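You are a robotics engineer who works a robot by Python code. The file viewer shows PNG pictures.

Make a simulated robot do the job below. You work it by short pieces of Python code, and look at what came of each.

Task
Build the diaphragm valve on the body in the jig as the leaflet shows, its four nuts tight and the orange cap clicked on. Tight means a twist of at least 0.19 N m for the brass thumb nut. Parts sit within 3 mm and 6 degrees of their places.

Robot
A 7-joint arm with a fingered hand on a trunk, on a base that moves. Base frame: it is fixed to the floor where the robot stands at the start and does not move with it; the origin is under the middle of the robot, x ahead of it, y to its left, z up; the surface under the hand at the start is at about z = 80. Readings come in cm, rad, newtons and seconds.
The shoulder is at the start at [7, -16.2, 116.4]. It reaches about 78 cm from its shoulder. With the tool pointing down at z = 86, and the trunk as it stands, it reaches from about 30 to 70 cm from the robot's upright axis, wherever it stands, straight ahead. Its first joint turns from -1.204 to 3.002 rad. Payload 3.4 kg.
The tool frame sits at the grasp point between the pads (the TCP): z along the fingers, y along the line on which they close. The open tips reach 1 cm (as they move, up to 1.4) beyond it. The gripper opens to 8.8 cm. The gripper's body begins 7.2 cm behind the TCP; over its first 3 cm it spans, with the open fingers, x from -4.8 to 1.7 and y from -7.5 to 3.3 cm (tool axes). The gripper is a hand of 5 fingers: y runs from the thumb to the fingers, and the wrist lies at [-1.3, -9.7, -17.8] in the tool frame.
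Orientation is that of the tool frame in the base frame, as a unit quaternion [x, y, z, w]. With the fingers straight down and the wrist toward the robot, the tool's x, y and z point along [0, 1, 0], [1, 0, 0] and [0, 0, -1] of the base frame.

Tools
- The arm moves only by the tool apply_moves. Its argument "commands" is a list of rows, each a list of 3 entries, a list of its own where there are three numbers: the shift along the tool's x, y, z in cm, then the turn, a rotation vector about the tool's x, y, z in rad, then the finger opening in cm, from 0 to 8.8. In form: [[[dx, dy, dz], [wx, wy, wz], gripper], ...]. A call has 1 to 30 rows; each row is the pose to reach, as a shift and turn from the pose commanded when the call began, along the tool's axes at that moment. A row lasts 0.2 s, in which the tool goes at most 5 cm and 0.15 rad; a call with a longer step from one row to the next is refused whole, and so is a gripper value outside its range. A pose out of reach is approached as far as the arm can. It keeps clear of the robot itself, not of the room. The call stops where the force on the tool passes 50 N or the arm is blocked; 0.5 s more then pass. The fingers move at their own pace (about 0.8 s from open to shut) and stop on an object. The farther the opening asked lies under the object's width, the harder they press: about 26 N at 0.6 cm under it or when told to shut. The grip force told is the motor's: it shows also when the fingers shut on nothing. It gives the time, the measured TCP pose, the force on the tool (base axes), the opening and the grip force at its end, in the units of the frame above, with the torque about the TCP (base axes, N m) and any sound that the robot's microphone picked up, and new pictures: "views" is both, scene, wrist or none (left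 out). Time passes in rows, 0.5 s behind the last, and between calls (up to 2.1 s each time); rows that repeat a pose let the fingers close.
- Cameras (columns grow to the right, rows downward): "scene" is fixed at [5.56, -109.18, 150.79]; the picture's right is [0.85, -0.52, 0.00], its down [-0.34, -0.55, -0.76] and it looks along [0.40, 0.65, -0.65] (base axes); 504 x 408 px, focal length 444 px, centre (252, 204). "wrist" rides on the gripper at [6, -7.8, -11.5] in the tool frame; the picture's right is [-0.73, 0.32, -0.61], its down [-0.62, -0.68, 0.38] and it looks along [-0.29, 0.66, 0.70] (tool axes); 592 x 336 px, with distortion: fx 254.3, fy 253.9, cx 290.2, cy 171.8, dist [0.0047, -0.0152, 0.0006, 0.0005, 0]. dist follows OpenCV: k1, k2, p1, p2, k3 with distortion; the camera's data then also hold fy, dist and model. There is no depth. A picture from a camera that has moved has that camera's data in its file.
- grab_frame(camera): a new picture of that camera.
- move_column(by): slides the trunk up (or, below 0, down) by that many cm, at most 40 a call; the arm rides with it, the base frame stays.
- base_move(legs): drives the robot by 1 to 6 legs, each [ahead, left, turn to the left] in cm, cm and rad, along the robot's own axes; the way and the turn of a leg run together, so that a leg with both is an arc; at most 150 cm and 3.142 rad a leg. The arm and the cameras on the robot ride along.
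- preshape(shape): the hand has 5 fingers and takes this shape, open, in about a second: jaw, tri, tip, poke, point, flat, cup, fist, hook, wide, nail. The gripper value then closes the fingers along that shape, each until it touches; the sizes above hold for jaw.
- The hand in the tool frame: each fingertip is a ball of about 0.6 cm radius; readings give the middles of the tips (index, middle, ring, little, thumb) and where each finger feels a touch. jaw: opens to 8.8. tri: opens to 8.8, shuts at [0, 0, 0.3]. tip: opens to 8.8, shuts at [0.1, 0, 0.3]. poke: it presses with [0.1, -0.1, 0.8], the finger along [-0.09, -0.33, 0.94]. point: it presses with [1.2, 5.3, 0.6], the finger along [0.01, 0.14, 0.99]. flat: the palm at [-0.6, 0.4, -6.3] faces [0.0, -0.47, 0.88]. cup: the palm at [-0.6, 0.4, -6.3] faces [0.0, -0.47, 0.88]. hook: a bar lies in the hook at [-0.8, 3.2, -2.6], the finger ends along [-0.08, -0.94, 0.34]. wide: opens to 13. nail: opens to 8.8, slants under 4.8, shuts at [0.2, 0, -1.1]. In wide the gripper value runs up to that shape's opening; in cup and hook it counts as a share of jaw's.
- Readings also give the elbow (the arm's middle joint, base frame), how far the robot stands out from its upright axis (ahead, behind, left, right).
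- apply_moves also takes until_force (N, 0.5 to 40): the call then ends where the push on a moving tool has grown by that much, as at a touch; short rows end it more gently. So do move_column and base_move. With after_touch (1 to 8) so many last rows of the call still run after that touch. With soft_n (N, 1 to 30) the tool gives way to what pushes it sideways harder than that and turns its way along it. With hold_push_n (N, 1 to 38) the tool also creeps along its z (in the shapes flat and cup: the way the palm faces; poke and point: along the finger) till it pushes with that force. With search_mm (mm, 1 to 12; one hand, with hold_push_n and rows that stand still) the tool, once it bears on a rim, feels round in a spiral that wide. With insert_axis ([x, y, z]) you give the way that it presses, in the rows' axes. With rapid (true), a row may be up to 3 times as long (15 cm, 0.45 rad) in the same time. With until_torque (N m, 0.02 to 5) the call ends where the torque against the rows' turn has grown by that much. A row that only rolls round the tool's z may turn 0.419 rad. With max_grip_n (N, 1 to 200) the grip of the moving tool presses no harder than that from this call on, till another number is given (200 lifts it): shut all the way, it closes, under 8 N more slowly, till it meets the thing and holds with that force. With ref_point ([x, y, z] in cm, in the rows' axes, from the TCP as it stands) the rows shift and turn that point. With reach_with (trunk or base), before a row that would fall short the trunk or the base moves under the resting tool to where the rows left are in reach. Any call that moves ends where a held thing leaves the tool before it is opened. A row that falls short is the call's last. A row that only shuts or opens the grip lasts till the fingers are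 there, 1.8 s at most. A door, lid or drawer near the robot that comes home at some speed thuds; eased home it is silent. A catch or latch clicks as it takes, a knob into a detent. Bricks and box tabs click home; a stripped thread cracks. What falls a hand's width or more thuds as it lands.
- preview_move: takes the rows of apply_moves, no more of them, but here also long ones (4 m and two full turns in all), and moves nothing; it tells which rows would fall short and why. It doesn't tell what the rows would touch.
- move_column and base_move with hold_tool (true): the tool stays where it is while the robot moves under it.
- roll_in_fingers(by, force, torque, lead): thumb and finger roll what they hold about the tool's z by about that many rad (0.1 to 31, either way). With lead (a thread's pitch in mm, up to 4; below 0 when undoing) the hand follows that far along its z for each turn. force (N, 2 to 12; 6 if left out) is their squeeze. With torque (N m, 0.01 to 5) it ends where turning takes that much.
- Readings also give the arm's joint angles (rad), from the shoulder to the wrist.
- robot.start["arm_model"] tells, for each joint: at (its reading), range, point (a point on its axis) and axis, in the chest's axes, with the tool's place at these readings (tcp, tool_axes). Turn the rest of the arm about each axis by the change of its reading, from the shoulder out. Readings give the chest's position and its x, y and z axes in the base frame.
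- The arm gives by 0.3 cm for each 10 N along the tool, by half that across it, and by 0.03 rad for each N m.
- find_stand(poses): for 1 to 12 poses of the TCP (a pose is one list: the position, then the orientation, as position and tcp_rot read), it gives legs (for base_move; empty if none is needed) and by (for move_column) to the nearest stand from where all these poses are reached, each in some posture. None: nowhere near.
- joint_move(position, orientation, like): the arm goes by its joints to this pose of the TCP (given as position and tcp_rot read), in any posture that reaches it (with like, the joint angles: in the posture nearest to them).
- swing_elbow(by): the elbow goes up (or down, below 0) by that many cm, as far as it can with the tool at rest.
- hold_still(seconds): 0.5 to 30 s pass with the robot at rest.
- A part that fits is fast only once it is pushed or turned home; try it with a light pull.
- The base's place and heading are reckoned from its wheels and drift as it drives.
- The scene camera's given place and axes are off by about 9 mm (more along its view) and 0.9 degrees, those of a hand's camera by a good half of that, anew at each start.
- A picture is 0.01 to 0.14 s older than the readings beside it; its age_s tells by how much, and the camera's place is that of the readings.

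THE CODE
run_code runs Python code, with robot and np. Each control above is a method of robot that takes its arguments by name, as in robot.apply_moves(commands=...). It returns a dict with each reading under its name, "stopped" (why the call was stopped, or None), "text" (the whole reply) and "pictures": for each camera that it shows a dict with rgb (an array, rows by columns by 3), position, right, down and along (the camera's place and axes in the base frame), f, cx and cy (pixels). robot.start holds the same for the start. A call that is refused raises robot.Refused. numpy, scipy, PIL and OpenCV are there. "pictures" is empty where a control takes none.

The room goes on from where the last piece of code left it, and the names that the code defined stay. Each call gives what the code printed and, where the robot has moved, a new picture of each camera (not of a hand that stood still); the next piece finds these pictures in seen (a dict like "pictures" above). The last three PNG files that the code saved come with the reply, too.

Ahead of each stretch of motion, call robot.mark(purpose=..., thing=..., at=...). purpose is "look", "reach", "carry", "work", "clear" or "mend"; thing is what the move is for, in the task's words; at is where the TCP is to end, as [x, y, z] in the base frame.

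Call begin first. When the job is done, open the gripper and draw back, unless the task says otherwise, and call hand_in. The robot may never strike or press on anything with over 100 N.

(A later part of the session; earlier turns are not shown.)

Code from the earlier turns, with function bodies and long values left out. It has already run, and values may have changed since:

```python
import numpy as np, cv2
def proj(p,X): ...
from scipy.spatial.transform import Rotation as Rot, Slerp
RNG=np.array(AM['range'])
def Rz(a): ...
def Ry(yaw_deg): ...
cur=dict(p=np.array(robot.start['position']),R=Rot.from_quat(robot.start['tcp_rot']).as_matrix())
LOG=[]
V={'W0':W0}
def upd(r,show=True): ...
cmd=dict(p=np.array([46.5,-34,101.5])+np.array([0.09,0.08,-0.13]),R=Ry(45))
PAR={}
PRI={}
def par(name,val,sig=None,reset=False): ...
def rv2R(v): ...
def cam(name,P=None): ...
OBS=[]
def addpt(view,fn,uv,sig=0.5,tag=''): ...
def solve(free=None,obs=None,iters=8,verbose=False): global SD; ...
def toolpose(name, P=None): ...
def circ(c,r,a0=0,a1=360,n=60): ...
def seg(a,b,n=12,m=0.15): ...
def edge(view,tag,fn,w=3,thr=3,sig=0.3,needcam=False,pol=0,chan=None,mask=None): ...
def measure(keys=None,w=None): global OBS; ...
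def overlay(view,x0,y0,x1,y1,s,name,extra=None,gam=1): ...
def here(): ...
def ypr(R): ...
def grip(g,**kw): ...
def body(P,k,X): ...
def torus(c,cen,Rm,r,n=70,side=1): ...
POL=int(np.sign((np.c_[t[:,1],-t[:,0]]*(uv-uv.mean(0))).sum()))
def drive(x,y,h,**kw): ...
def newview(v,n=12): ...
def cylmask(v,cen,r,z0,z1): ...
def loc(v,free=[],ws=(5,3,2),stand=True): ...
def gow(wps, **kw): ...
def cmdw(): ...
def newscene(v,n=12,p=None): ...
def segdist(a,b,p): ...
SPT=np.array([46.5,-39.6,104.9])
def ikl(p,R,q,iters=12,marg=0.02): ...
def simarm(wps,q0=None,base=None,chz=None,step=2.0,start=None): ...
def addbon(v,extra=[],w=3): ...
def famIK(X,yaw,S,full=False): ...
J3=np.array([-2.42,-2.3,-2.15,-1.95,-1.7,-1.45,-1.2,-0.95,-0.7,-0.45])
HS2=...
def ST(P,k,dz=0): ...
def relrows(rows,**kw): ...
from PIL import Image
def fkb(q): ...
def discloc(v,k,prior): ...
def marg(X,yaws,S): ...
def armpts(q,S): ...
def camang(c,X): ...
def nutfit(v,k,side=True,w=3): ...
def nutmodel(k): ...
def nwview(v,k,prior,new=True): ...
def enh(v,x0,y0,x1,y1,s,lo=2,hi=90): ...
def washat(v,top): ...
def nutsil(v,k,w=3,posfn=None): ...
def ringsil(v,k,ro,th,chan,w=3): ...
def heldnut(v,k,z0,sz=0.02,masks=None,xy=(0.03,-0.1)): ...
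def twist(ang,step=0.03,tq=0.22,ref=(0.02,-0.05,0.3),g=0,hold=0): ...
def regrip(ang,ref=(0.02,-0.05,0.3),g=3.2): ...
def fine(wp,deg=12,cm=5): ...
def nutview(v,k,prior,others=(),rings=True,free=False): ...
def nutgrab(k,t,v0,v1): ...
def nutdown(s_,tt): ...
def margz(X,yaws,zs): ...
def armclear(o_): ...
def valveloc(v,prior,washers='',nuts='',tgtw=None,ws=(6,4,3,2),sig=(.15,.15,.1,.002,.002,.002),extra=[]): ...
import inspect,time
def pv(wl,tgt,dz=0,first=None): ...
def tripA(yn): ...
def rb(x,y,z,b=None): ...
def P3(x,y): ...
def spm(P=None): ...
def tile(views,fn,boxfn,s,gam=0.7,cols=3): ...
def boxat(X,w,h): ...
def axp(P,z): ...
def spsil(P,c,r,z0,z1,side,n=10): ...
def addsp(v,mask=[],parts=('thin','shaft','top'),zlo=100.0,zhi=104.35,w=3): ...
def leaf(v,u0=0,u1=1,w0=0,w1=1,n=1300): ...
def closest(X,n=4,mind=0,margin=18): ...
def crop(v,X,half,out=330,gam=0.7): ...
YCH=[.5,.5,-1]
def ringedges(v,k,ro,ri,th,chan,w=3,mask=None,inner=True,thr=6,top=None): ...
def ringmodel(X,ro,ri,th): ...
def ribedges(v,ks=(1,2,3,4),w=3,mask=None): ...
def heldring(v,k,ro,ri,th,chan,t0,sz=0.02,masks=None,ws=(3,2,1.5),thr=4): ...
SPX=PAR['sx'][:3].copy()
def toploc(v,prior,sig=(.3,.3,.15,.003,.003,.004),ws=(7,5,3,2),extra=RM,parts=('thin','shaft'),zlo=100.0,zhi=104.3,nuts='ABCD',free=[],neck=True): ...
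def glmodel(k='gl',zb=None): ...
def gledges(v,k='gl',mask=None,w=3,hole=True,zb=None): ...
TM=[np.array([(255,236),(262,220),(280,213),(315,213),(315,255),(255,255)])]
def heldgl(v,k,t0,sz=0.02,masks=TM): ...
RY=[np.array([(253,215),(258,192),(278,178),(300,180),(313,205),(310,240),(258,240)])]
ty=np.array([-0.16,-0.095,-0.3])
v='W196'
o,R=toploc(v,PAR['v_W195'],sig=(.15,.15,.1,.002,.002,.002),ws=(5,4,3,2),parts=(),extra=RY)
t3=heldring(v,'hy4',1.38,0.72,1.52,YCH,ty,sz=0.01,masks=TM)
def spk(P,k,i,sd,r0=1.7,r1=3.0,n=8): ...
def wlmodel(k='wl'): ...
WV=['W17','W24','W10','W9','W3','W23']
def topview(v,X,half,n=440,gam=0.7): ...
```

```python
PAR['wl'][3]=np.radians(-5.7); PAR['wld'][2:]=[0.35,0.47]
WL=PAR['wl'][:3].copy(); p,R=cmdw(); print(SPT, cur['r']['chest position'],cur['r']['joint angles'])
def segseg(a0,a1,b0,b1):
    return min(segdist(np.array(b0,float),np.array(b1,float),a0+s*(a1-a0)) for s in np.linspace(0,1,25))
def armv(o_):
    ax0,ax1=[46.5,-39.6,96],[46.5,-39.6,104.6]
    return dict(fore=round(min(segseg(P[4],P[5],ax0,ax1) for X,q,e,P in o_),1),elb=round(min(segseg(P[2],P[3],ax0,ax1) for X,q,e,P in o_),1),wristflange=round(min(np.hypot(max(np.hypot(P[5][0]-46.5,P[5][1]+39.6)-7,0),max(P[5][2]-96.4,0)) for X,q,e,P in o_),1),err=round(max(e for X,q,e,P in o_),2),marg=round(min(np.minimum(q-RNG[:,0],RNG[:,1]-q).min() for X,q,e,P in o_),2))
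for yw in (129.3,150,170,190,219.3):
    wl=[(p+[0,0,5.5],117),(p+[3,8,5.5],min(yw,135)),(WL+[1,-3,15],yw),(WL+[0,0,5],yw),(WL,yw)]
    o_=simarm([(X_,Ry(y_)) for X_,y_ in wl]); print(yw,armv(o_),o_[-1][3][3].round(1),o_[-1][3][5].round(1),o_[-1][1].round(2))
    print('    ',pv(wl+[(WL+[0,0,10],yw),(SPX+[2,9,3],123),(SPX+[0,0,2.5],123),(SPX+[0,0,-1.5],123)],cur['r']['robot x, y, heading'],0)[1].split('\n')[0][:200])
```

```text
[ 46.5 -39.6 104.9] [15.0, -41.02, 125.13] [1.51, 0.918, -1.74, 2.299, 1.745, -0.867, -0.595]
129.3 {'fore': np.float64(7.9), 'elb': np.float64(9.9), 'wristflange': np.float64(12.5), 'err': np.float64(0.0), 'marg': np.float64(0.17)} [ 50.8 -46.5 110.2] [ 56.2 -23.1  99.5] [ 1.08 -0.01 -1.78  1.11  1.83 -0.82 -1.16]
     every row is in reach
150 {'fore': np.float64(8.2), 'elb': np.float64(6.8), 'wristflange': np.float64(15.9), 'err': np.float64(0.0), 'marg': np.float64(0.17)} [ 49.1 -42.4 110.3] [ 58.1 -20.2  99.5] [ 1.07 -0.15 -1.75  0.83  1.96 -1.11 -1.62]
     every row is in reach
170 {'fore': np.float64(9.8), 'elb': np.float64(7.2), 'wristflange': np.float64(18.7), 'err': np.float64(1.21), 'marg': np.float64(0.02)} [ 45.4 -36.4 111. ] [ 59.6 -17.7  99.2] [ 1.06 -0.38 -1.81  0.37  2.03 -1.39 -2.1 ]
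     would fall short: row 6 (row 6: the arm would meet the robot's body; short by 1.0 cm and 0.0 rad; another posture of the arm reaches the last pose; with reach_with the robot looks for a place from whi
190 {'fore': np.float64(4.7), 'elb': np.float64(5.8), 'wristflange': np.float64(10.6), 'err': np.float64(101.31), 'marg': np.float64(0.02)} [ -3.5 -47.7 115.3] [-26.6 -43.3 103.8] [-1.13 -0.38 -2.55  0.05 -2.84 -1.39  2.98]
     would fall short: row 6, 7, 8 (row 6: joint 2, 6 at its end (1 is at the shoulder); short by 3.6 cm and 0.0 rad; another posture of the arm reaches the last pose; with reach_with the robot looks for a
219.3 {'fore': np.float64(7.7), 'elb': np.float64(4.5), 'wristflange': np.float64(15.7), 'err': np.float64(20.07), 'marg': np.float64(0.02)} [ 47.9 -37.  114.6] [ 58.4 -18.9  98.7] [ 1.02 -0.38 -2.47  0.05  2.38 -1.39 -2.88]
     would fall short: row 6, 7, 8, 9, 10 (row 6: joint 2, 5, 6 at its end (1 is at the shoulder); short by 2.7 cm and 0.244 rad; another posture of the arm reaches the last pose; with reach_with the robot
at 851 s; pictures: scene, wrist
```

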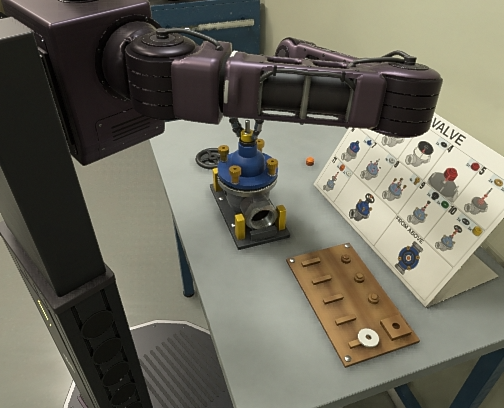

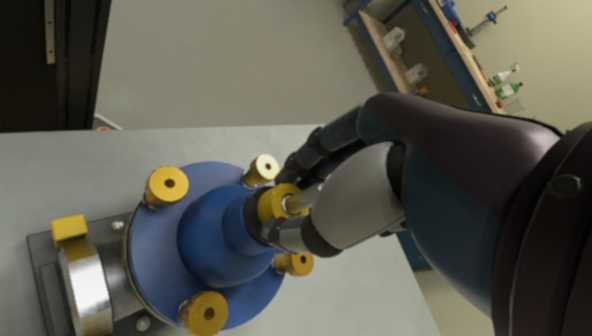

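```python
VPTS=np.r_[[[46.5,-39.55,z] for z in (104.6,102,99.5)],circ([46.5,-39.6,96.4],7.0,n=12),circ([46.5,-39.6,99.5],2,n=4)]
WPTS=circ([46.5,-39.55,103.2],4.7,n=12)
LP=np.array([PAR['lBL']+a_*(PAR['lBR']-PAR['lBL'])+b_*(PAR['lTL']-PAR['lBL']) for a_ in np.linspace(0,1,11) for b_ in np.linspace(0,1,9)])
def capd(A,B,Q):
    d=B-A; t=np.clip(np.einsum('nqi,ni->nq',Q[None]-A[:,None],d)/(d*d).sum(1)[:,None],0,1)
    return np.linalg.norm(A[:,None]+t[...,None]*d[:,None]-Q[None],axis=2).min(1)
def bsim(S,q,wl,obst,step=3.5,start=None):
    n=len(S); q=np.tile(q,(n,1)) if np.ndim(q)==1 else q.copy()
    Rh=Rot.from_euler('z',S[:,2:3]).as_matrix(); B=np.c_[S[:,0],S[:,1],S[:,3]]
    t,Rq,P,A=fkb(q); p0=np.einsum('nij,nj->ni',Rh,t)+B; R0_=Rh@Rq; y0=np.degrees(np.arctan2(R0_[:,1,1],R0_[:,0,1]))
    y0=(y0+60)%360-60
    mg=np.full(n,9.); er=np.zeros(n); cl=np.full(n,99.); pst=p0.copy()
    for X,yw in wl:
        X=np.array(X,float); m=max(int(max(np.linalg.norm(X-p0,axis=1).mean()/step,np.abs(yw-y0).mean()/9)),2)
        for s in np.arange(1,m+1)/m:
            Xi=p0+s*(X-p0); Ri=Rot.from_euler('z',np.radians(y0+s*(yw-y0))[:,None]).as_matrix()@Ry(0)
            q,e,P=ikl(np.einsum('nji,nj->ni',Rh,Xi-B),Rh.transpose(0,2,1)@Ri,q,iters=4)
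            P=np.einsum('nij,nkj->nki',Rh,P)+B[:,None]
            mg=np.minimum(mg,np.minimum(q-RNG[:,0],RNG[:,1]-q).min(1)); er=np.maximum(er,e)
            cl=np.minimum.reduce([cl,capd(P[:,2],P[:,3],obst)-7.0,capd(P[:,3],P[:,5],obst)-5.5])
        p0=np.tile(X,(n,1)); y0=np.full(n,float(yw))
    return q,mg,er,cl,pst
p,R=cmdw(); q_up=simarm([(p+[0,0,5.6],Ry(117))])[-1][1]
SS_=np.array([(x,y,h,z) for x in (0,5,10,15,20) for y in (-41,-33,-25,-17,-9,-1) for h in (-0.6,-0.3,0,0.2,0.5,0.8) for z in (125,132,139)])
okS=(np.hypot(SS_[:,0]-44.3,SS_[:,1]-5.8)>31)&(np.hypot(SS_[:,0]-25,SS_[:,1]+79)>31)&(((SS_[:,0]-29.04)*-0.977+(SS_[:,1]+39.63)*0.211)>12); SS_=SS_[okS]; print(len(SS_))
OB1=np.r_[VPTS,LP]; t0=time.time(); RES={}
for yp_,yq_ in ((129.3,123.2),(39.3,33.2),(39.3,123.2)):
    wl=[(WL+[0,0,20],yp_),(WL,yp_),(WL+[0,0,10],yp_),(SPX+[1,9,3],yq_),(SPX+[0,0,2.5],yq_),(SPX+[0,0,-1.5],yq_)]
    q,mg,er,cl,pst=bsim(SS_,q_up,wl,OB1); RES[yp_,yq_]=(q,mg,er,cl)
    ok=(er<0.3)&(mg>0.08); idx=np.argsort(-np.where(ok,np.minimum(cl,8)+mg,-9))[:10]
    print(yp_,yq_,ok.sum(),(ok&(cl>4)).sum(),time.time()-t0)
    for i in idx: print('   ',SS_[i],mg[i].round(2),cl[i].round(1),pst[i].round(0))
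```

```text
432
129.3 123.2 94 44 0.43161988258361816
    [ 10.  -17.    0.8 139. ] 0.14 6.8 [ 35.   2. 121.]
    [ 15.  -17.    0.8 139. ] 0.09 6.8 [ 40.   2. 121.]
    [  5.  -17.    0.8 139. ] 0.1 6.7 [ 30.   2. 121.]
    [ 15.   -9.    0.5 139. ] 0.14 6.6 [ 45.   2. 121.]
    [ 10.   -9.    0.5 139. ] 0.17 6.5 [ 40.   2. 121.]
    [  5.   -9.    0.5 139. ] 0.12 6.6 [ 35.   2. 121.]
    [ 15.  -25.    0.8 139. ] 0.15 6.5 [ 40.  -6. 121.]
    [ 20.  -17.    0.5 139. ] 0.12 6.5 [ 50.  -6. 121.]
    [  0.  -25.    0.8 139. ] 0.21 6.2 [ 25.  -6. 121.]
    [ 10.  -25.    0.8 139. ] 0.17 6.3 [ 35.  -6. 121.]
39.3 33.2 160 72 0.7784361839294434
    [  0.   -1.   -0.6 132. ] 0.27 4.9 [ 23. -23. 114.]
    [  0.   -1.   -0.3 132. ] 0.25 4.9 [ 28. -15. 114.]
    [  5.   -1.   -0.6 132. ] 0.24 4.9 [ 28. -23. 114.]
    [  0.   -1.   -0.6 125. ] 0.26 4.9 [ 23. -23. 107.]
    [  0.  -1.   0. 139.] 0.22 4.9 [ 31.  -6. 121.]
    [  5.   -1.   -0.3 139. ] 0.23 4.9 [ 33. -15. 121.]
    [  0.   -1.    0.2 139. ] 0.19 4.9 [ 31.   0. 121.]
    [  5.  -1.   0. 139.] 0.19 4.9 [ 36.  -6. 121.]
    [  0.  -9.   0. 139.] 0.22 4.8 [ 31. -14. 121.]
    [  0.   -9.   -0.6 132. ] 0.15 4.9 [ 23. -31. 114.]
39.3 123.2 48 4 1.1999616622924805
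    [  0. -25.   0. 139.] 0.17 4.6 [ 31. -30. 121.]
    [  5.  -25.   -0.3 139. ] 0.11 4.6 [ 33. -39. 121.]
    [  0.  -33.    0.2 139. ] 0.15 4.4 [ 31. -32. 121.]
    [  5. -33.   0. 139.] 0.15 4.1 [ 36. -38. 121.]
    [  0.  -41.    0.2 132. ] 0.24 3.5 [ 31. -40. 114.]
    [  0. -33.   0. 132.] 0.14 3.5 [ 31. -38. 114.]
    [  0.  -25.    0.2 132. ] 0.15 3.1 [ 31. -24. 114.]
    [  0.  -33.    0.2 132. ] 0.23 3.1 [ 31. -32. 114.]
    [  0.  -41.    0.5 132. ] 0.23 2.7 [ 30. -30. 114.]
    [  5. -33.   0. 132.] 0.2 2.7 [ 36. -38. 114.]
at 851 s; pictures: none, as the robot has not moved
```

```python
DS=PAR['disc'][:3].copy(); OC=np.array([71.1,-31.4,81.3]); OB2=np.r_[VPTS,WPTS,LP]
XYH=np.array([(x,y,h) for x in (0,4,8,12,16,20) for y in (-49,-41,-35,-29,-23,-17,-9,-1) for h in (-0.9,-0.6,-0.3,0,0.2,0.5,0.8,1.1)])
okS=(np.hypot(XYH[:,0]-44.3,XYH[:,1]-5.8)>31)&(np.hypot(XYH[:,0]-25,XYH[:,1]+79)>31)&(((XYH[:,0]-29.04)*-0.977+(XYH[:,1]+39.63)*0.211)>12); XYH=XYH[okS]
ZS=(118,125,132,139); SS_=np.array([(*s,z) for s in XYH for z in ZS]); print(len(SS_))
def score(mg,er,cl): return np.where((er<0.3)&(mg>0.06),cl,-9)
def lc_(X,yw):
    P=HS2[:,:3]@Ry(yw).T+X; return round(float(min(np.linalg.norm(LP-p_,axis=1).min()-r_ for p_,r_ in zip(P,HS2[:,3]))),1)
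print('cap hand-leaflet',[(yw,lc_(OC,yw)) for yw in (-30,0,15,30,45,60,90,120,150,180)])
print('disc hand-leaflet',[(yw,lc_(DS,yw)) for yw in (30,50,79,105)])
TS={}
t0=time.time()
for yp_,yq_ in ((129.3,123.2),(39.3,33.2)):
    wl=[(WL+[0,0,20],yp_),(WL,yp_),(WL+[0,0,10],yp_),(SPX+[1,9,3],yq_),(SPX+[0,0,2.5],yq_),(SPX+[0,0,-1.5],yq_)]
    q,mg,er,cl,_=bsim(SS_,q_up,wl,OB1); TS['w',yp_,yq_]=score(mg,er,cl)
for yq_ in (33,79,120):
    q0_,mg0,er0,_,_=bsim(SS_,q_up,[(SPX+[0,0,2.5],yq_)],OB2); bad0=er0>0.3
    for yp_ in (35,79,105):
        wl=[(SPX+[0,-10,2.5],yq_),(DS+[0,3,10],yp_),(DS,yp_),(DS+[0,3,10],yp_),(SPX+[0,-10,2.5],yq_),(SPX+[0,0,2],yq_),(SPX+[0,0,-1],yq_)]
        q,mg,er,cl,_=bsim(SS_,q0_,wl,OB2); TS['d',yp_,yq_]=np.where(bad0,-9,score(mg,er,cl))
    for yp_ in (-20,10,35,60):
        wl=[(SPX+[9,5,2.5],yq_),(OC+[-4,0,14],yp_),(OC,yp_),(OC+[-4,0,14],yp_),(SPX+[9,5,2.5],yq_),(SPX+[0,0,2],yq_),(SPX+[0,0,0],yq_)]
        q,mg,er,cl,_=bsim(SS_,q0_,wl,OB2); TS['c',yp_,yq_]=np.where(bad0,-9,score(mg,er,cl))
print(time.time()-t0)
def bestof(t):
    ks=[k for k in TS if k[0]==t]; A_=np.array([TS[k].reshape(len(XYH),len(ZS)) for k in ks]).transpose(1,0,2).reshape(len(XYH),-1)
    i=A_.argmax(1); return A_.max(1),[(ks[j//len(ZS)][1:],ZS[j%len(ZS)]) for j in i]
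bw,bd,bc=bestof('w'),bestof('d'),bestof('c')
for nm_,m_ in (('all',np.minimum.reduce([bw[0],bd[0],bc[0]])),('w+d',np.minimum(bw[0],bd[0])),('d+c',np.minimum(bd[0],bc[0])),('w+c',np.minimum(bw[0],bc[0]))):
    print(nm_)
    for i in np.argsort(-m_)[:6]: print('  ',XYH[i],[(b[0][i].round(1),b[1][i]) for b in (bw,bd,bc)])
```

```text
1280
cap hand-leaflet [(-30, 4.0), (0, 4.6), (15, 3.9), (30, 2.8), (45, 2.2), (60, 2.4), (90, -0.1), (120, 0.3), (150, 0.5), (180, 5.0)]
disc hand-leaflet [(30, 11.1), (50, 10.9), (79, 11.3), (105, 12.5)]
32.42069339752197
all
   [ 12.  -41.    0.5] [(np.float64(2.6), ((129.3, 123.2), 125)), (np.float64(13.4), ((35, 120), 125)), (np.float64(4.8), ((35, 120), 125))]
   [ 20.  -23.   -0.3] [(np.float64(3.2), ((129.3, 123.2), 139)), (np.float64(13.3), ((35, 79), 118)), (np.float64(2.0), ((35, 79), 118))]
   [ 16.  -41.    0.2] [(np.float64(2.0), ((129.3, 123.2), 118)), (np.float64(13.4), ((35, 120), 118)), (np.float64(4.9), ((35, 120), 118))]
   [  4.  -35.    0.5] [(np.float64(3.5), ((39.3, 33.2), 139)), (np.float64(13.3), ((35, 79), 118)), (np.float64(2.0), ((60, 79), 118))]
   [  4.  -41.    0.5] [(np.float64(3.6), ((39.3, 33.2), 139)), (np.float64(13.3), ((35, 79), 125)), (np.float64(2.0), ((60, 79), 118))]
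   [  8.  -35.    0.2] [(np.float64(3.3), ((39.3, 33.2), 139)), (np.float64(13.3), ((35, 79), 118)), (np.float64(2.0), ((60, 79), 118))]
w+d
   [  8.  -29.   -0.3] [(np.float64(4.3), ((39.3, 33.2), 139)), (np.float64(13.4), ((35, 33), 118)), (np.float64(-4.5), ((10, 79), 118))]
   [  0.  -41.    0.5] [(np.float64(4.2), ((39.3, 33.2), 139)), (np.float64(13.3), ((35, 79), 118)), (np.float64(-1.3), ((35, 79), 118))]
   [  4. -29.   0.] [(np.float64(4.1), ((39.3, 33.2), 139)), (np.float64(13.3), ((35, 79), 118)), (np.float64(-3.4), ((-20, 79), 118))]
   [  0.  -41.    0.8] [(np.float64(3.9), ((39.3, 33.2), 139)), (np.float64(13.3), ((35, 79), 132)), (np.float64(1.0), ((60, 79), 118))]
   [  0.  -35.    0.5] [(np.float64(3.9), ((39.3, 33.2), 139)), (np.float64(13.4), ((35, 33), 118)), (np.float64(-1.6), ((35, 79), 118))]
   [  8. -35.   0.] [(np.float64(3.7), ((39.3, 33.2), 139)), (np.float64(13.4), ((79, 120), 125)), (np.float64(-0.2), ((35, 79), 118))]
d+c
   [ 12.  -49.    0.5] [(np.float64(1.7), ((129.3, 123.2), 118)), (np.float64(13.4), ((79, 120), 118)), (np.float64(4.9), ((35, 120), 118))]
   [ 16.  -41.    0.2] [(np.float64(2.0), ((129.3, 123.2), 118)), (np.float64(13.4), ((35, 120), 118)), (np.float64(4.9), ((35, 120), 118))]
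   [ 12.  -41.    0.5] [(np.float64(2.6), ((129.3, 123.2), 125)), (np.float64(13.4), ((35, 120), 125)), (np.float64(4.8), ((35, 120), 125))]
   [ 16. -41.   0.] [(np.float64(0.2), ((129.3, 123.2), 118)), (np.float64(13.4), ((35, 120), 118)), (np.float64(4.6), ((35, 120), 118))]
   [ 12.  -41.    0.2] [(np.float64(1.3), ((129.3, 123.2), 132)), (np.float64(13.4), ((35, 120), 118)), (np.float64(4.1), ((35, 120), 118))]
   [  8.  -49.    0.5] [(np.float64(-1.6), ((129.3, 123.2), 118)), (np.float64(13.4), ((79, 120), 118)), (np.float64(4.0), ((35, 120), 118))]
w+c
   [ 16.  -17.    0.5] [(np.float64(6.2), ((129.3, 123.2), 139)), (np.float64(-9.0), ((35, 33), 118)), (np.float64(5.8), ((-20, 120), 139))]
   [ 12.  -41.    0.8] [(np.float64(5.1), ((129.3, 123.2), 132)), (np.float64(-9.0), ((35, 33), 118)), (np.float64(5.1), ((35, 120), 132))]
   [  8.  -49.    1.1] [(np.float64(4.4), ((129.3, 123.2), 139)), (np.float64(-9.0), ((35, 33), 118)), (np.float64(5.1), ((35, 120), 125))]
   [  8.  -29.    0.8] [(np.float64(5.9), ((129.3, 123.2), 139)), (np.float64(-9.0), ((35, 33), 118)), (np.float64(4.4), ((-20, 120), 132))]
   [ 16.  -23.    0.5] [(np.float64(5.9), ((129.3, 123.2), 139)), (np.float64(-9.0), ((35, 33), 118)), (np.float64(4.1), ((-20, 120), 139))]
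   [  8.  -41.    0.8] [(np.float64(4.1), ((129.3, 123.2), 139)), (np.float64(-9.0), ((35, 33), 118)), (np.float64(4.4), ((35, 120), 125))]
at 851 s; pictures: none, as the robot has not moved
```

```python
def famcl(X,yw,S,obst):
    q,m=famIK(X,yw,[S],full=True); q=q[0]; t,Rq,P,A=fkb(q); P=P@Rz(S[2]).T+[S[0],S[1],S[3]]
    cl=np.minimum(capd(P[:,2],P[:,3],obst)-7,capd(P[:,3],P[:,5],obst)-5.5)
    return [(float(J3[i]),round(float(m[0][i]),2),round(float(cl[i]),1),round(float(P[i,3,2]))) for i in range(len(J3)) if m[0][i]>0]
for z in (125,131): print(z,famcl(WL,129.3,(14.9,-40.9,0.204,z),OB1))
SS_=np.array([(x,y,h,z) for x in (11,13,15,17) for y in (-45,-41,-37,-33) for h in (0.35,0.45,0.55,0.65,0.75) for z in (125,128,131,134)])
SS_=SS_[(((SS_[:,0]-29.04)*-0.977+(SS_[:,1]+39.63)*0.211)>12)]
wl=[(WL+[0,0,20],129.3),(WL,129.3),(WL+[0,0,10],129.3),(SPX+[1,9,3],123),(SPX+[0,0,2.5],123),(SPX+[0,0,-1.5],123),(SPX+[0,0,2.5],123)]
q1_,mg,er,cl,_=bsim(SS_,q_up,wl,OB1); sw=score(mg,er,cl); mw=mg
out=[]
for yp_ in (35,60,79):
    wl=[(SPX+[0,-10,2.5],120),(DS+[0,3,10],yp_),(DS,yp_),(DS+[0,3,10],yp_),(SPX+[0,-10,2.5],120),(SPX+[0,0,2],120),(SPX+[0,0,-1],120),(SPX+[0,0,2],120)]
    q2_,mg,er,cl,_=bsim(SS_,q1_,wl,OB2); sd_=score(mg,er,cl); md=mg
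    wl=[(SPX+[9,5,2.5],120),(OC+[-4,0,14],25),(OC,25),(OC+[-4,0,14],25),(SPX+[9,5,2.5],120),(SPX+[0,0,2],120),(SPX+[0,0,0],120)]
    q3_,mg,er,cl,_=bsim(SS_,q2_,wl,OB2); sc_=score(mg,er,cl)
    tot=np.minimum.reduce([sw,sd_,sc_])
    for i in np.argsort(-tot)[:6]: print(yp_,SS_[i],sw[i].round(1),mw[i].round(2),sd_[i].round(1),md[i].round(2),sc_[i].round(1),mg[i].round(2))
```

```text
125 [(-2.42, 0.01, 5.2, 118), (-2.3, 0.26, 4.5, 116), (-2.15, 0.31, 3.5, 115), (-1.95, 0.36, 2.1, 112), (-1.7, 0.4, 0.3, 109), (-1.45, 0.38, -1.3, 106), (-1.2, 0.22, -3.1, 104), (-0.95, 0.06, -4.5, 102)]
131 [(-2.42, 0.04, 4.3, 118), (-2.3, 0.19, 3.7, 117), (-2.15, 0.23, 2.8, 116), (-1.95, 0.27, 1.5, 114), (-1.7, 0.29, -0.1, 112), (-1.45, 0.29, -1.9, 110), (-1.2, 0.27, -3.4, 109), (-0.95, 0.21, -3.7, 108), (-0.7, 0.11, -2.3, 107), (-0.45, 0.03, -0.5, 107)]
35 [ 13.   -33.     0.55 128.  ] 4.5 0.1 13.4 0.07 3.7 0.09
35 [ 15.   -37.     0.35 125.  ] 3.5 0.1 13.4 0.08 3.8 0.08
35 [ 13.   -37.     0.45 125.  ] 3.3 0.12 13.4 0.11 3.7 0.11
35 [ 11.   -33.     0.55 128.  ] 3.4 0.18 13.4 0.07 2.9 0.17
35 [ 11.   -37.     0.55 128.  ] 2.9 0.17 13.4 0.11 3.2 0.16
35 [ 15.   -41.     0.35 125.  ] 2.8 0.12 13.4 0.07 3.8 0.11
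60 [ 13.   -37.     0.55 125.  ] 4.1 0.08 13.4 0.07 4.0 0.07
60 [ 13.   -37.     0.55 128.  ] 4.1 0.09 13.4 0.07 3.8 0.08
60 [ 13.   -41.     0.55 125.  ] 3.7 0.09 13.4 0.07 4.1 0.08
60 [ 11.   -37.     0.65 128.  ] 4.0 0.13 13.4 0.1 3.7 0.12
60 [ 13.   -41.     0.55 128.  ] 3.4 0.1 13.4 0.07 4.0 0.09
60 [ 13.   -37.     0.45 125.  ] 3.3 0.12 13.4 0.08 3.6 0.11
79 [ 13.   -41.     0.55 125.  ] 3.7 0.09 13.4 0.07 4.0 0.08
79 [ 11.   -41.     0.65 125.  ] 3.6 0.13 13.4 0.08 4.0 0.11
79 [ 13.   -45.     0.55 125.  ] 3.0 0.13 13.4 0.07 4.0 0.11
79 [ 11.   -45.     0.65 125.  ] 2.8 0.16 13.4 0.11 4.0 0.14
79 [ 17.   -37.     0.55 125.  ] -9.0 0.02 -9.0 0.02 -9.0 0.02
79 [ 17.   -37.     0.55 128.  ] -9.0 0.02 -9.0 0.02 -9.0 0.02
at 851 s; pictures: none, as the robot has not moved
```

```python
def armov(v,q,chest,h,name):
    t,Rq,P,A=fkb(np.array([q])); P=P[0]@Rz(h).T+chest; c=cam(v); ex=[]
    def ball(X,r): return X+r*(np.cos(np.linspace(0,6.3,40))[:,None]*c['right']+np.sin(np.linspace(0,6.3,40))[:,None]*c['down'])
    for s in np.linspace(0,1,4): ex.append(ball(P[2]+s*(P[3]-P[2]),7)); ex.append(ball(P[3]+s*(P[5]-P[3]),5.5))
    ex.append(P); print(P.round(1))
    overlay(v,0,0,504,408,2,name,extra=ex,gam=0.6)
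newscene('S196')
armov('S196',cur['r']['joint angles'],cur['r']['chest position'],0.2,'a.png')
l=[l for l in LOG if l['time']==681.6][0]; armov('S168',l['joint angles'],l['chest position'],0.505,'b.png')
```

```text
[[ 23.7 -48.7 125.2]
 [ 25.  -55.2 125.2]
 [ 32.  -61.3 124.8]
 [ 50.1 -73.4 123.5]
 [ 52.7 -65.1 121.8]
 [ 52.3 -47.6 119.4]
 [ 50.8 -44.6 115. ]]
[[ 27.6 -21.7 124.8]
 [ 30.8 -27.6 124.8]
 [ 31.  -36.8 125.8]
 [ 33.9 -58.4 126.7]
 [ 41.1 -56.  122.3]
 [ 53.2 -46.  114.1]
 [ 53.1 -42.7 109.7]]
at 851 s; pictures: a.png, b.png
```

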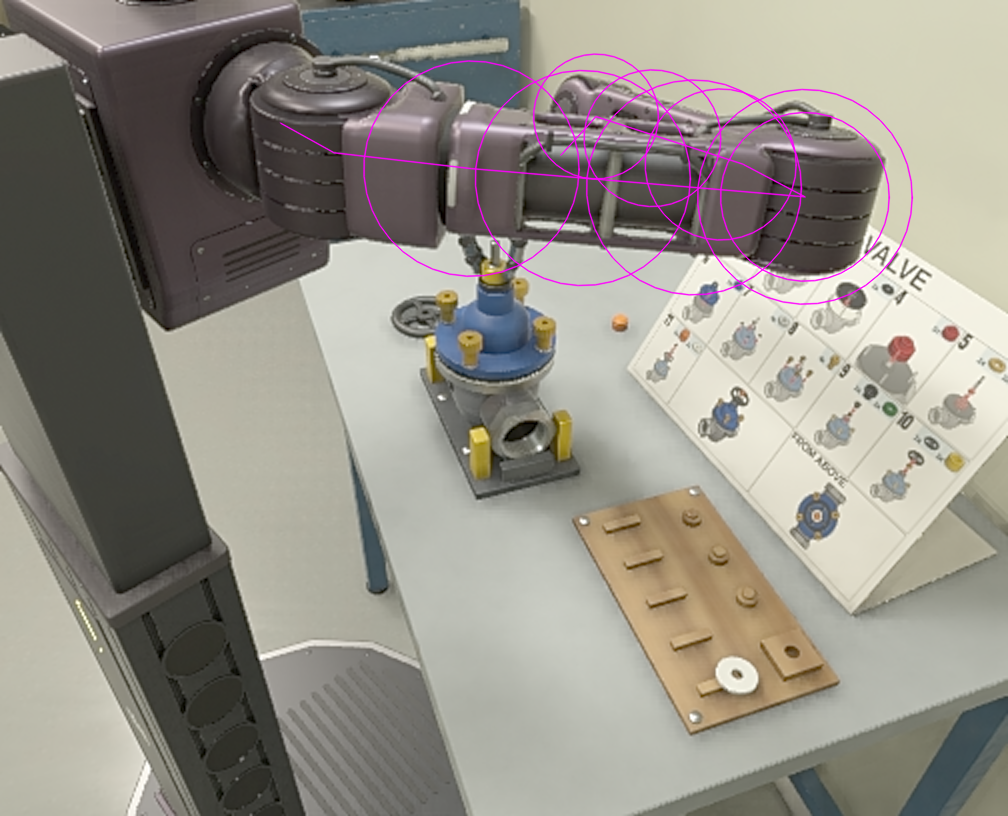

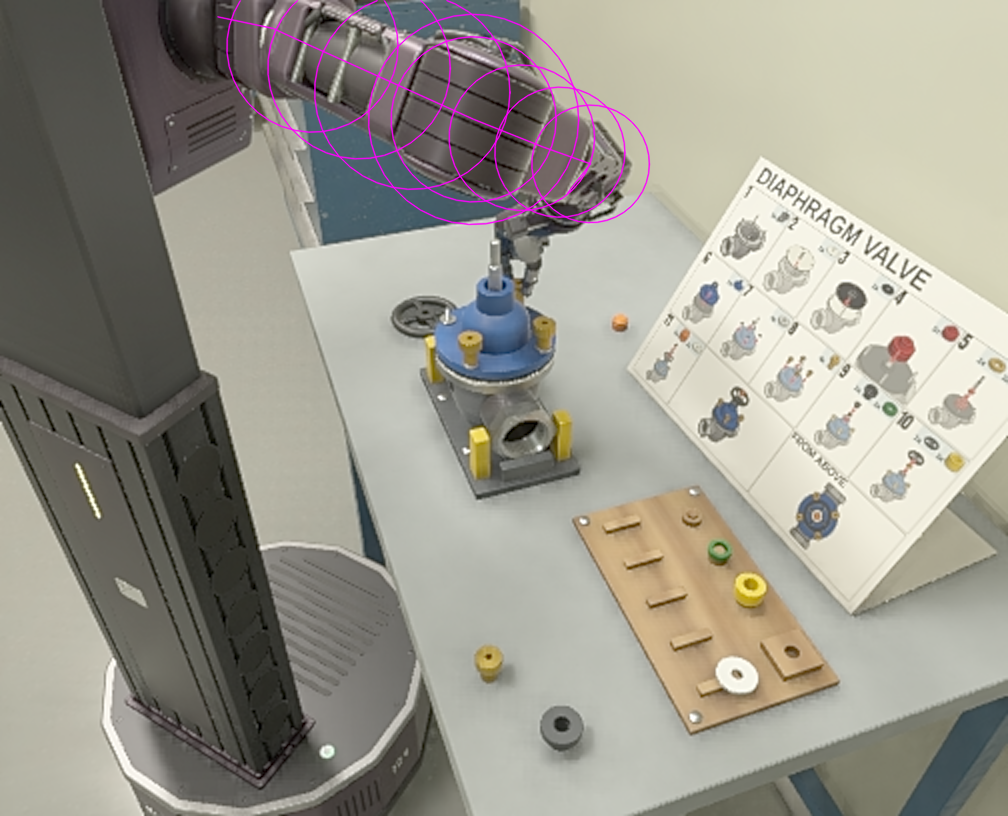

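```python
p,R=cmdw(); Nst=(13,-37,0.55); first=[(p+[0,0,5.7],Ry(117),3.6)]
wW=[(WL+[-2,-3,16],129.3),(WL+[0,0,4],129.3),(WL,129.3),(WL+[0,0,10],129.3),(SPX+[1,10,3],125),(SPX+[0,0,2.8],123),(SPX+[0,0,-1.5],123),(SPX+[0,0,2.5],123)]
wD=[(SPX+[1,-10,2.5],118),(DS+[1,10,12],75),(DS+[0,0,4],60),(DS,60),(DS+[0,0,4],60),(DS+[1,10,12],75),(SPX+[1,-10,2.5],118),(SPX+[0,0,2],120),(SPX+[0,0,-1],120),(SPX+[0,0,2],120)]
wC=[(SPX+[9,5,2.5],100),(OC+[-4,0,14],25),(OC,25),(OC+[-4,0,14],25),(SPX+[9,5,2.5],100),(SPX+[0,0,2],120),(SPX+[0,0,0],120)]
for Nst in ((13,-37,0.55),(12,-38,0.55),(11,-37,0.6)):
    print(Nst,[pv(w_,Nst,0,first=first)[1].split('\n')[0][:170] for w_ in (wW,wW[-3:]+wD,wW[-3:]+wC)])
    q,mg,er,cl,pst=bsim(np.array([[*Nst,125.0]]),q_up,wW,OB1); print('  ',mg,er,cl,pst,end=' ')
    q,mg,er,cl,pst=bsim(np.array([[*Nst,125.0]]),q,wD,OB2); print(mg,er,cl,end=' ')
    q,mg,er,cl,pst=bsim(np.array([[*Nst,125.0]]),q,wC,OB2); print(mg,er,cl)
```

```text
(13, -37, 0.55) ['every row is in reach', 'every row is in reach', 'every row is in reach']
   [0.08098251] [0.00000459] [4.05148396] [[ 42.06850299 -24.96997044 107.02981446]] [0.06564854] [0.00000639] [13.36306711] [0.06566537] [0.00000578] [4.0225653]
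(12, -38, 0.55) ['every row is in reach', 'every row is in reach', 'every row is in reach']
   [0.12153943] [0.00000387] [3.59863517] [[ 41.06850299 -25.96997044 107.02981446]] [0.105253] [0.00000511] [13.36309067] [0.10559031] [0.00000508] [3.79910185]
(11, -37, 0.6) ['every row is in reach', 'every row is in reach', 'every row is in reach']
   [0.14236504] [0.00000337] [3.60203985] [[ 39.43092405 -23.53218522 107.02981446]] [0.0541199] [0.00001074] [13.36291346] [0.12717086] [0.0000057] [3.59906665]
at 851 s; pictures: scene, wrist
```

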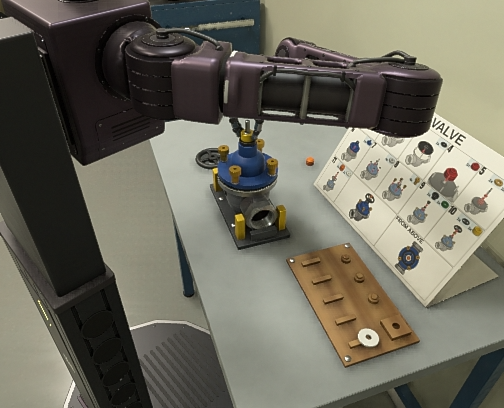

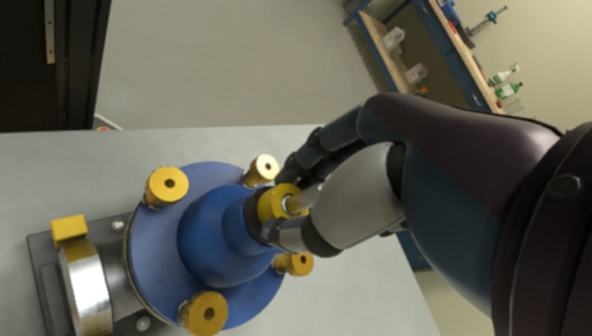

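```python
robot.mark(purpose='clear',thing='yellow spacer',at=[46.8,-39.7,107.1])
r=grip(3.6)
newview('W197',12)
p,R=cmdw()
r=gow([(p+[0,0,5.7],Ry(117),3.8)],v=3.0)
robot.mark(purpose='reach',thing='handwheel',at=[49.3,-16.5,81.5])
r=drive(12,-37.5,0.55)
r=upd(robot.preshape(shape='tip')); cur['g']=r['grip_width']; cmd['p'],_=here()
newview('W198',24); v='W198'
overlay(v,0,60,400,336,3,'a.png',extra=wlmodel()+nutmodel('nA')+nutmodel('nB'),gam=0.7)
```

```text
t 852.7 p [46.81, -39.72, 101.46] ypr [117.07  -0.2   -0.17] F [0.4, -0.9, -0.2] M [0.0, 0.04, -0.01] g 3.42 0.2 stop None
    mean force : [0.08, 0.02, 0.12]
    joints allow a turn about the tool's z of : [0.524, -3.316]
t 854.0 p [46.75, -39.76, 107.24] ypr [117.07  -0.2   -0.17] F [0.4, 0.2, 0.5] M [0.02, 0.02, 0.01] g 3.58 0.1 stop None
    joints allow a turn about the tool's z of : [0.349, -2.967]
t 855.8 p [41.53, -25.39, 107.16] ypr [136.88  -0.21  -0.09] F [0.3, -0.4, 0.8] M [-0.01, -0.02, 0.01] g 3.59 0.0 stop None
   base [11.9, -37.5, 0.548]
t 856.7 p [41.55, -25.42, 107.17] ypr [136.88  -0.21  -0.09] F [0.0, -1.0, -0.7] M [-0.02, 0.02, 0.03] g 7.98 0.1 stop None
at 859 s; pictures: scene, wrist, a.png
```

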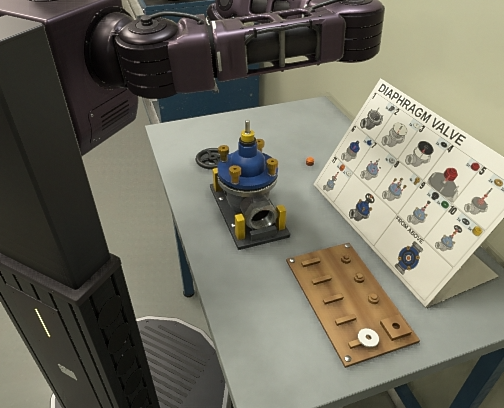

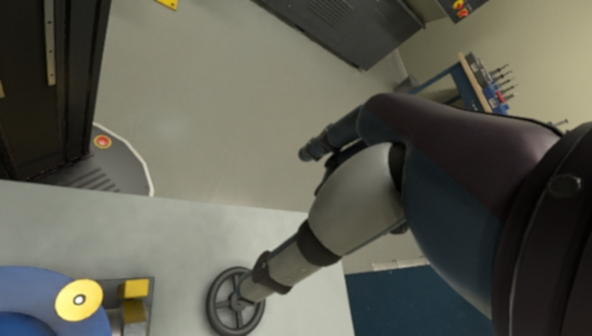

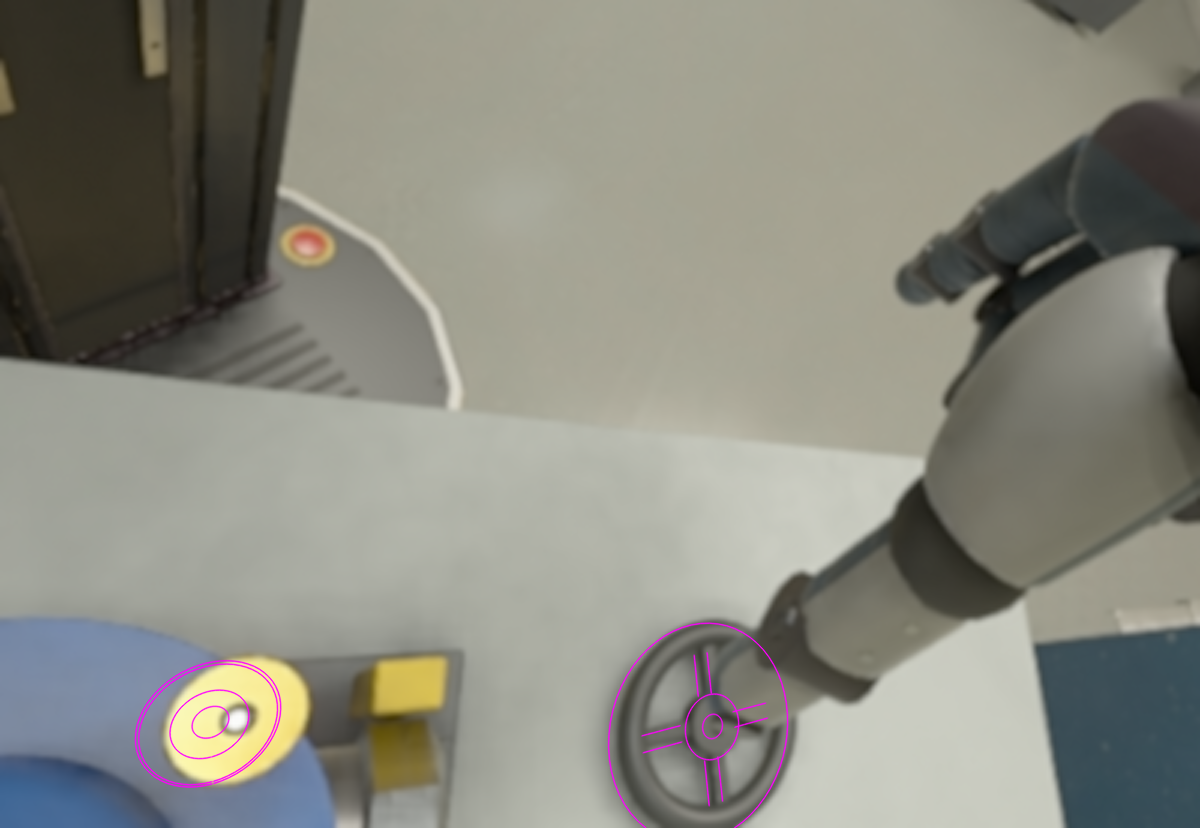

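```python
v='W198'
addpt(v,(lambda P:P['nA'][:3][None]),P3(237,719),sig=0.5,tag='ptnA')
edge(v,'wheel_o',lambda P,c:torus(c,P['wheel'][:3],P['wheel'][3],P['wheel'][4]),w=3,thr=8,needcam=True,sig=0.6,mask=[np.array([(236,285),(250,262),(300,240),(300,290),(255,308),(236,303)])])
measure(lambda k:k[0]==v,w=4); solve(free=['st9','v_'+v])
nutfit(v,'nA',0); addbon(v,[cylmask(v,ST(PAR,k),1.5,92.9,96.5) for k in 'ABCD']); loc(v,ws=(3,2))
robot.mark(purpose='reach',thing='handwheel',at=[49.3,-16.5,81.5])
wp=[(WL+[-1.5,-2,14],Ry(130),5.5),(WL+[0,0,6],Ry(129.3),4.0),(WL+[0,0,2.0],Ry(129.3),3.8)]
o_=simarm([(w_[0],w_[1]) for w_ in wp]+[(WL,Ry(129.3))]); print(armv(o_))
r=gow(wp,v=3.5,until_force=8) if False else gow(wp,v=3.5)
newview('W199',24); v='W199'
overlay(v,160,130,360,310,5,'a.png',extra=wlmodel(),gam=0.6)
```

```text
fit: n 40 median|r| 0.059
fit: n 110 median|r| 0.165
fit: n 111 median|r| 0.156
v_W198 [-0.0008 -0.0028 -0.1637  0.0037 -0.0033 -0.0001] +- [0.07  0.07  0.038 0.001 0.001 0.002]
st9 [-0.4976 -0.2139 -0.0089] +- [0.075 0.075 0.002]
{'fore': np.float64(10.7), 'elb': np.float64(12.2), 'wristflange': np.float64(12.5), 'err': np.float64(0.0), 'marg': np.float64(0.23)}
t 861.3 p [49.57, -16.47, 83.52] ypr [129.88   0.15  -0.07] F [-0.5, -0.1, -0.4] M [0.02, 0.02, 0.01] g 3.53 0.1 stop None
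    joints allow a turn about the tool's z of : [0.175, -2.269]
at 861 s; pictures: scene, wrist, a.png
```

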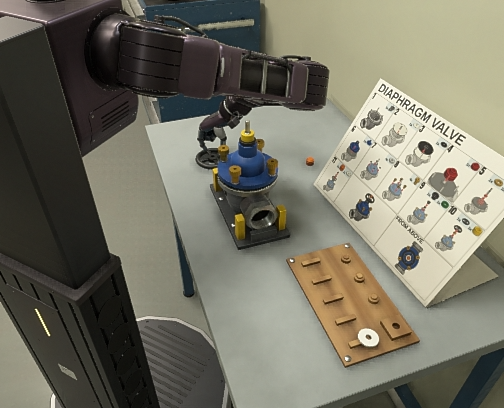

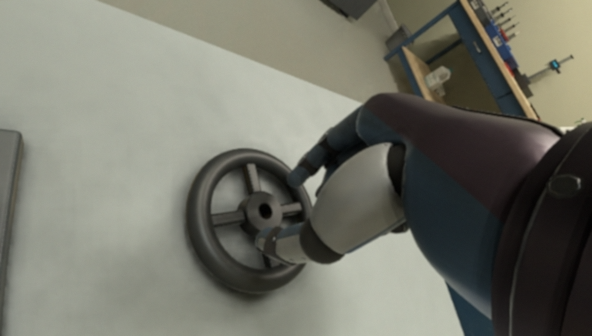

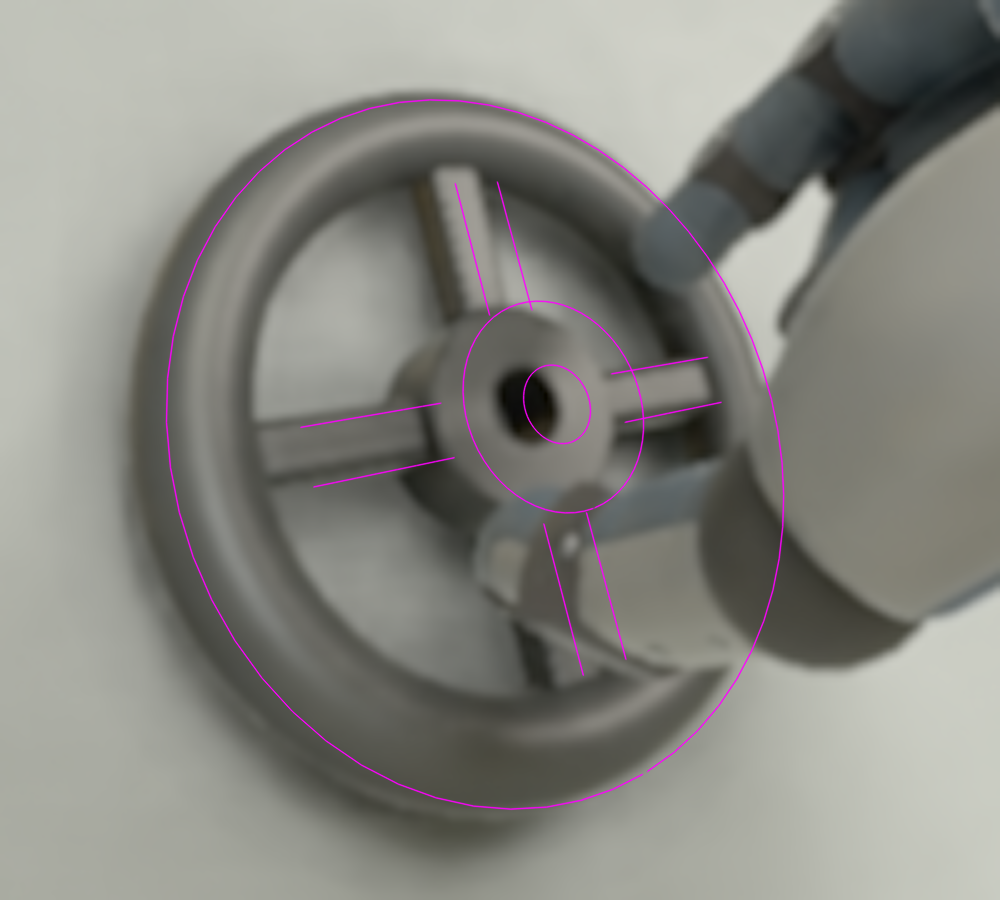

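```python
par('wb',[WL[0],WL[1],81.7,0,0,np.radians(-5.7)],[.01,.01,.01,1e-4,1e-4,.05],reset=True)
par('wbd',[4.02,0.70,0.80,1.4,0.52,0.35,0.47],[.02,.03,.1,.05,.05,.05,.1],reset=True) # R, r, rim centre under hub top, hub r, hole r, spoke half width, spoke top depth
def btorus(P,k,c,side=1,n=80):
    d=P['wbd']; cen=body(P,k,np.array([[0,0,-d[2]]]))[0]; X=body(P,k,circ([0,0,-d[2]],d[0],n=n)); rad=(X-cen)/d[0]
    t=np.gradient(np.r_[X[-1:],X,X[:1]],axis=0)[1:-1]; nn=np.cross(t,X-c['position']); nn/=np.linalg.norm(nn,axis=1)[:,None]
    nn*=np.sign((nn*rad).sum(1))[:,None]*side; return X+d[1]*nn
def bspk(P,k,i,sd,r0=1.7,r1=3.0,n=8):
    a=i*np.pi/2; d=np.array([np.cos(a),np.sin(a),0]); nn=np.array([-d[1],d[0],0]); c0=np.array([0,0,-P['wbd'][6]])+sd*nn*P['wbd'][5]
    return body(P,k,seg(c0+d*r0,c0+d*r1,n,0))
def wbedges(v,k,mask=[],w=3,spokes=True,inner=True):
    edge(v,k+'_o',lambda P,c:btorus(P,k,c),needcam=True,w=w,thr=8,pol=POL,mask=mask,sig=0.4)
    if inner: edge(v,k+'_n',lambda P,c:btorus(P,k,c,-1),needcam=True,w=w,thr=12,pol=-POL,mask=mask,sig=0.6)
    edge(v,k+'_h',lambda P:body(P,k,circ([0,0,0],P['wbd'][4],n=24)),w=w,thr=6,pol=POL,mask=mask)
    if spokes:
        c=cam(v)
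        for i in range(4):
            a=PAR[k][5]+i*np.pi/2; nn=np.array([-np.sin(a),np.cos(a),0]); X=bspk(PAR,k,i,0).mean(0)
            for sd in (1,-1): edge(v,k+'_k%d%d'%(i,sd),(lambda P,i=i,sd=sd:bspk(P,k,i,sd)),w=w,thr=6,pol=0,mask=mask,sig=0.6)
def wbmodel(k,v):
    c=cam(v); d=PAR['wbd']
    return [btorus(PAR,k,c),btorus(PAR,k,c,-1),body(PAR,k,circ([0,0,0],d[3],0,359)),body(PAR,k,circ([0,0,0],d[4],0,359)),body(PAR,k,circ([0,0,-1.5],d[3],0,359))]+[bspk(PAR,k,i,sd,1.4,3.3) for i in range(4) for sd in (1,-1)]
v='W199'; PRI['v_'+v]=(np.array([0,0,0.1,0,0,0]),np.array([.4,.4,.15,.003,.003,.003]))
addpt(v,lambda P:P['wb'][:3][None],(160+527.5/5-0.5,130+405.5/5-0.5),sig=0.3,tag='pth'); solve(free=['v_'+v])
OBS[:]=[o_ for o_ in OBS if (o_['view'],o_['tag'])!=(v,'pth')]
wbedges(v,'wb',spokes=False,inner=False); loc(v,stand=False,ws=(4,3))
wbedges(v,'wb'); loc(v,stand=False,ws=(2,1.5),free=['wb','wbd'])
o,R=toolpose(v); t=R.T@(PAR['wb'][:3]-o); print(t,ypr(R),np.degrees(PAR['wb'][5]))
overlay(v,160,130,360,310,5,'a.png',extra=wbmodel('wb',v),gam=0.6)
```

```text
fit: n 2 median|r| 0.009
fit: n 72 median|r| 0.235
fit: n 69 median|r| 0.217
v_W199 [ 0.07    0.3633  0.1323 -0.0019 -0.0023 -0.0001] +- [0.045 0.035 0.032 0.003 0.002 0.003]
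fit: n 140 median|r| 0.1
fit: n 148 median|r| 0.119
v_W199 [0.1023 0.4074 0.0689 0.     0.0004 0.0001] +- [0.044 0.056 0.066 0.002 0.002 0.003]
wb [ 49.13  -16.44   81.7     0.     -0.     -0.144] +- [0.01  0.01  0.01  0.    0.    0.006]
wbd [4.029 0.654 0.687 1.4   0.499 0.305 0.412] +- [0.018 0.006 0.014 0.05  0.005 0.009 0.03 ]
[ 0.27053182 -0.08368534  1.85609071] [129.24   0.16  -0.04] -8.273307212172174
at 861 s; pictures: a.png
```

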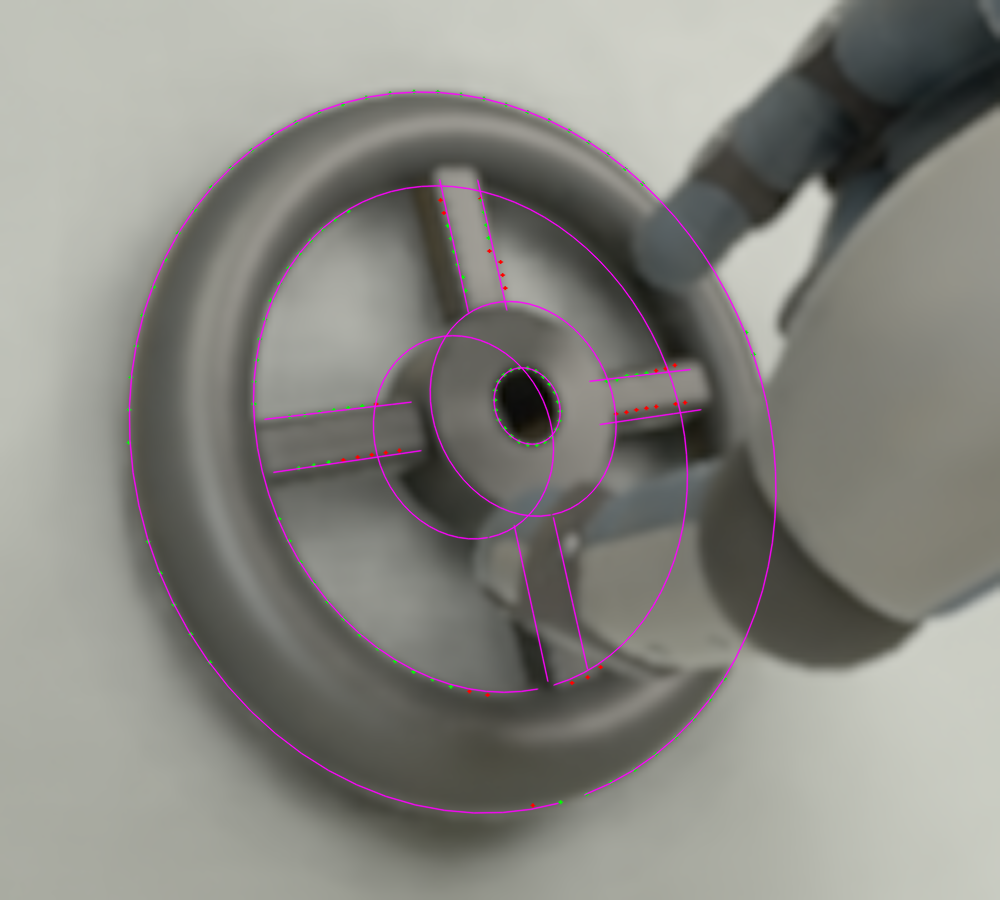

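```python
d=t-[0.04,-0.10,-0.22]
r=relrows([[[float(d[0]),float(d[1]),float(d[2]*f)],[0,0,0],g] for f,g in ((0.35,3.7),(0.7,3.6),(1,3.6))],until_force=4)
r=grip(0,max_grip_n=10); print(r['fingertips'])
newview('W200',24); v='W200'; PAR['v_'+v][:]=PAR['v_W199']
FM=[np.array([(258,236),(263,218),(282,211),(315,211),(315,258),(258,258)]),np.array([(280,182),(290,168),(305,172),(303,192),(291,186)])]
def heldwheel(v,k,t0,yaw_rel,sz=0.1,st=0.05,mask=FM):
    o,R=toolpose(v); X=o+R@np.array(t0,float); par(k,[*X,0,0,np.radians(ypr(R)[0]+yaw_rel)],[.3,.3,sz,st,st,.1],reset=True)
    wbedges(v,k,mask=mask,spokes=False,inner=False)
    for w in (4,3): measure(lambda q:q[0]==v and q[1].startswith(k+'_'),w=w); solve(free=[k])
    wbedges(v,k,mask=mask)
    for w in (2,1.5): measure(lambda q:q[0]==v and q[1].startswith(k+'_'),w=w); solve(free=[k])
    t=R.T@(PAR[k][:3]-o); ax=R.T@(rv2R([PAR[k][3],PAR[k][4],0])@[0,0,-1.])
    print('hub top',t.round(3),'axis',ax.round(3),'spokes',np.degrees(PAR[k][5]).round(1),'sd',SD[k].round(3)); return t,ax
tw,ax=heldwheel(v,'hw',[0.04,-0.1,-0.22],-136.5)
overlay(v,180,120,380,300,5,'a.png',extra=wbmodel('hw',v),gam=0.6)
```

```text
t 862.8 p [49.29, -16.38, 81.63] ypr [129.88   0.15  -0.07] F [-0.7, 1.2, 0.3] M [0.01, 0.01, -0.01] g 3.72 0.2 stop None
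    joints allow a turn about the tool's z of : [0.175, -2.269]
t 864.1 p [49.31, -16.37, 81.62] ypr [129.88   0.15  -0.07] F [0.3, -0.6, 0.3] M [-0.02, -0.02, 0.01] g 2.49 4.5 stop None
    mean force : [0.06, -0.07, 0.09]
    touch : [[-0.06, 1.43, 0.26], None, None, None, [-0.2, -1.37, 0.15]]
    joints allow a turn about the tool's z of : [0.175, -2.269]
[[0.03, 1.67, 0.37], [-0.71, -0.27, -4.43], [-2.11, -0.53, -5.01], [-3.04, -0.77, -5.52], [0.07, -1.79, 0.17]]
fit: n 58 median|r| 0.084
fit: n 59 median|r| 0.066
fit: n 114 median|r| 0.115
fit: n 114 median|r| 0.109
hub top [-0.089 -0.082 -0.185] axis [-0.001  0.     1.   ] spokes -7.7 sd [0.006 0.009 0.012 0.005 0.003 0.003]
at 864 s; pictures: scene, wrist, a.png
```

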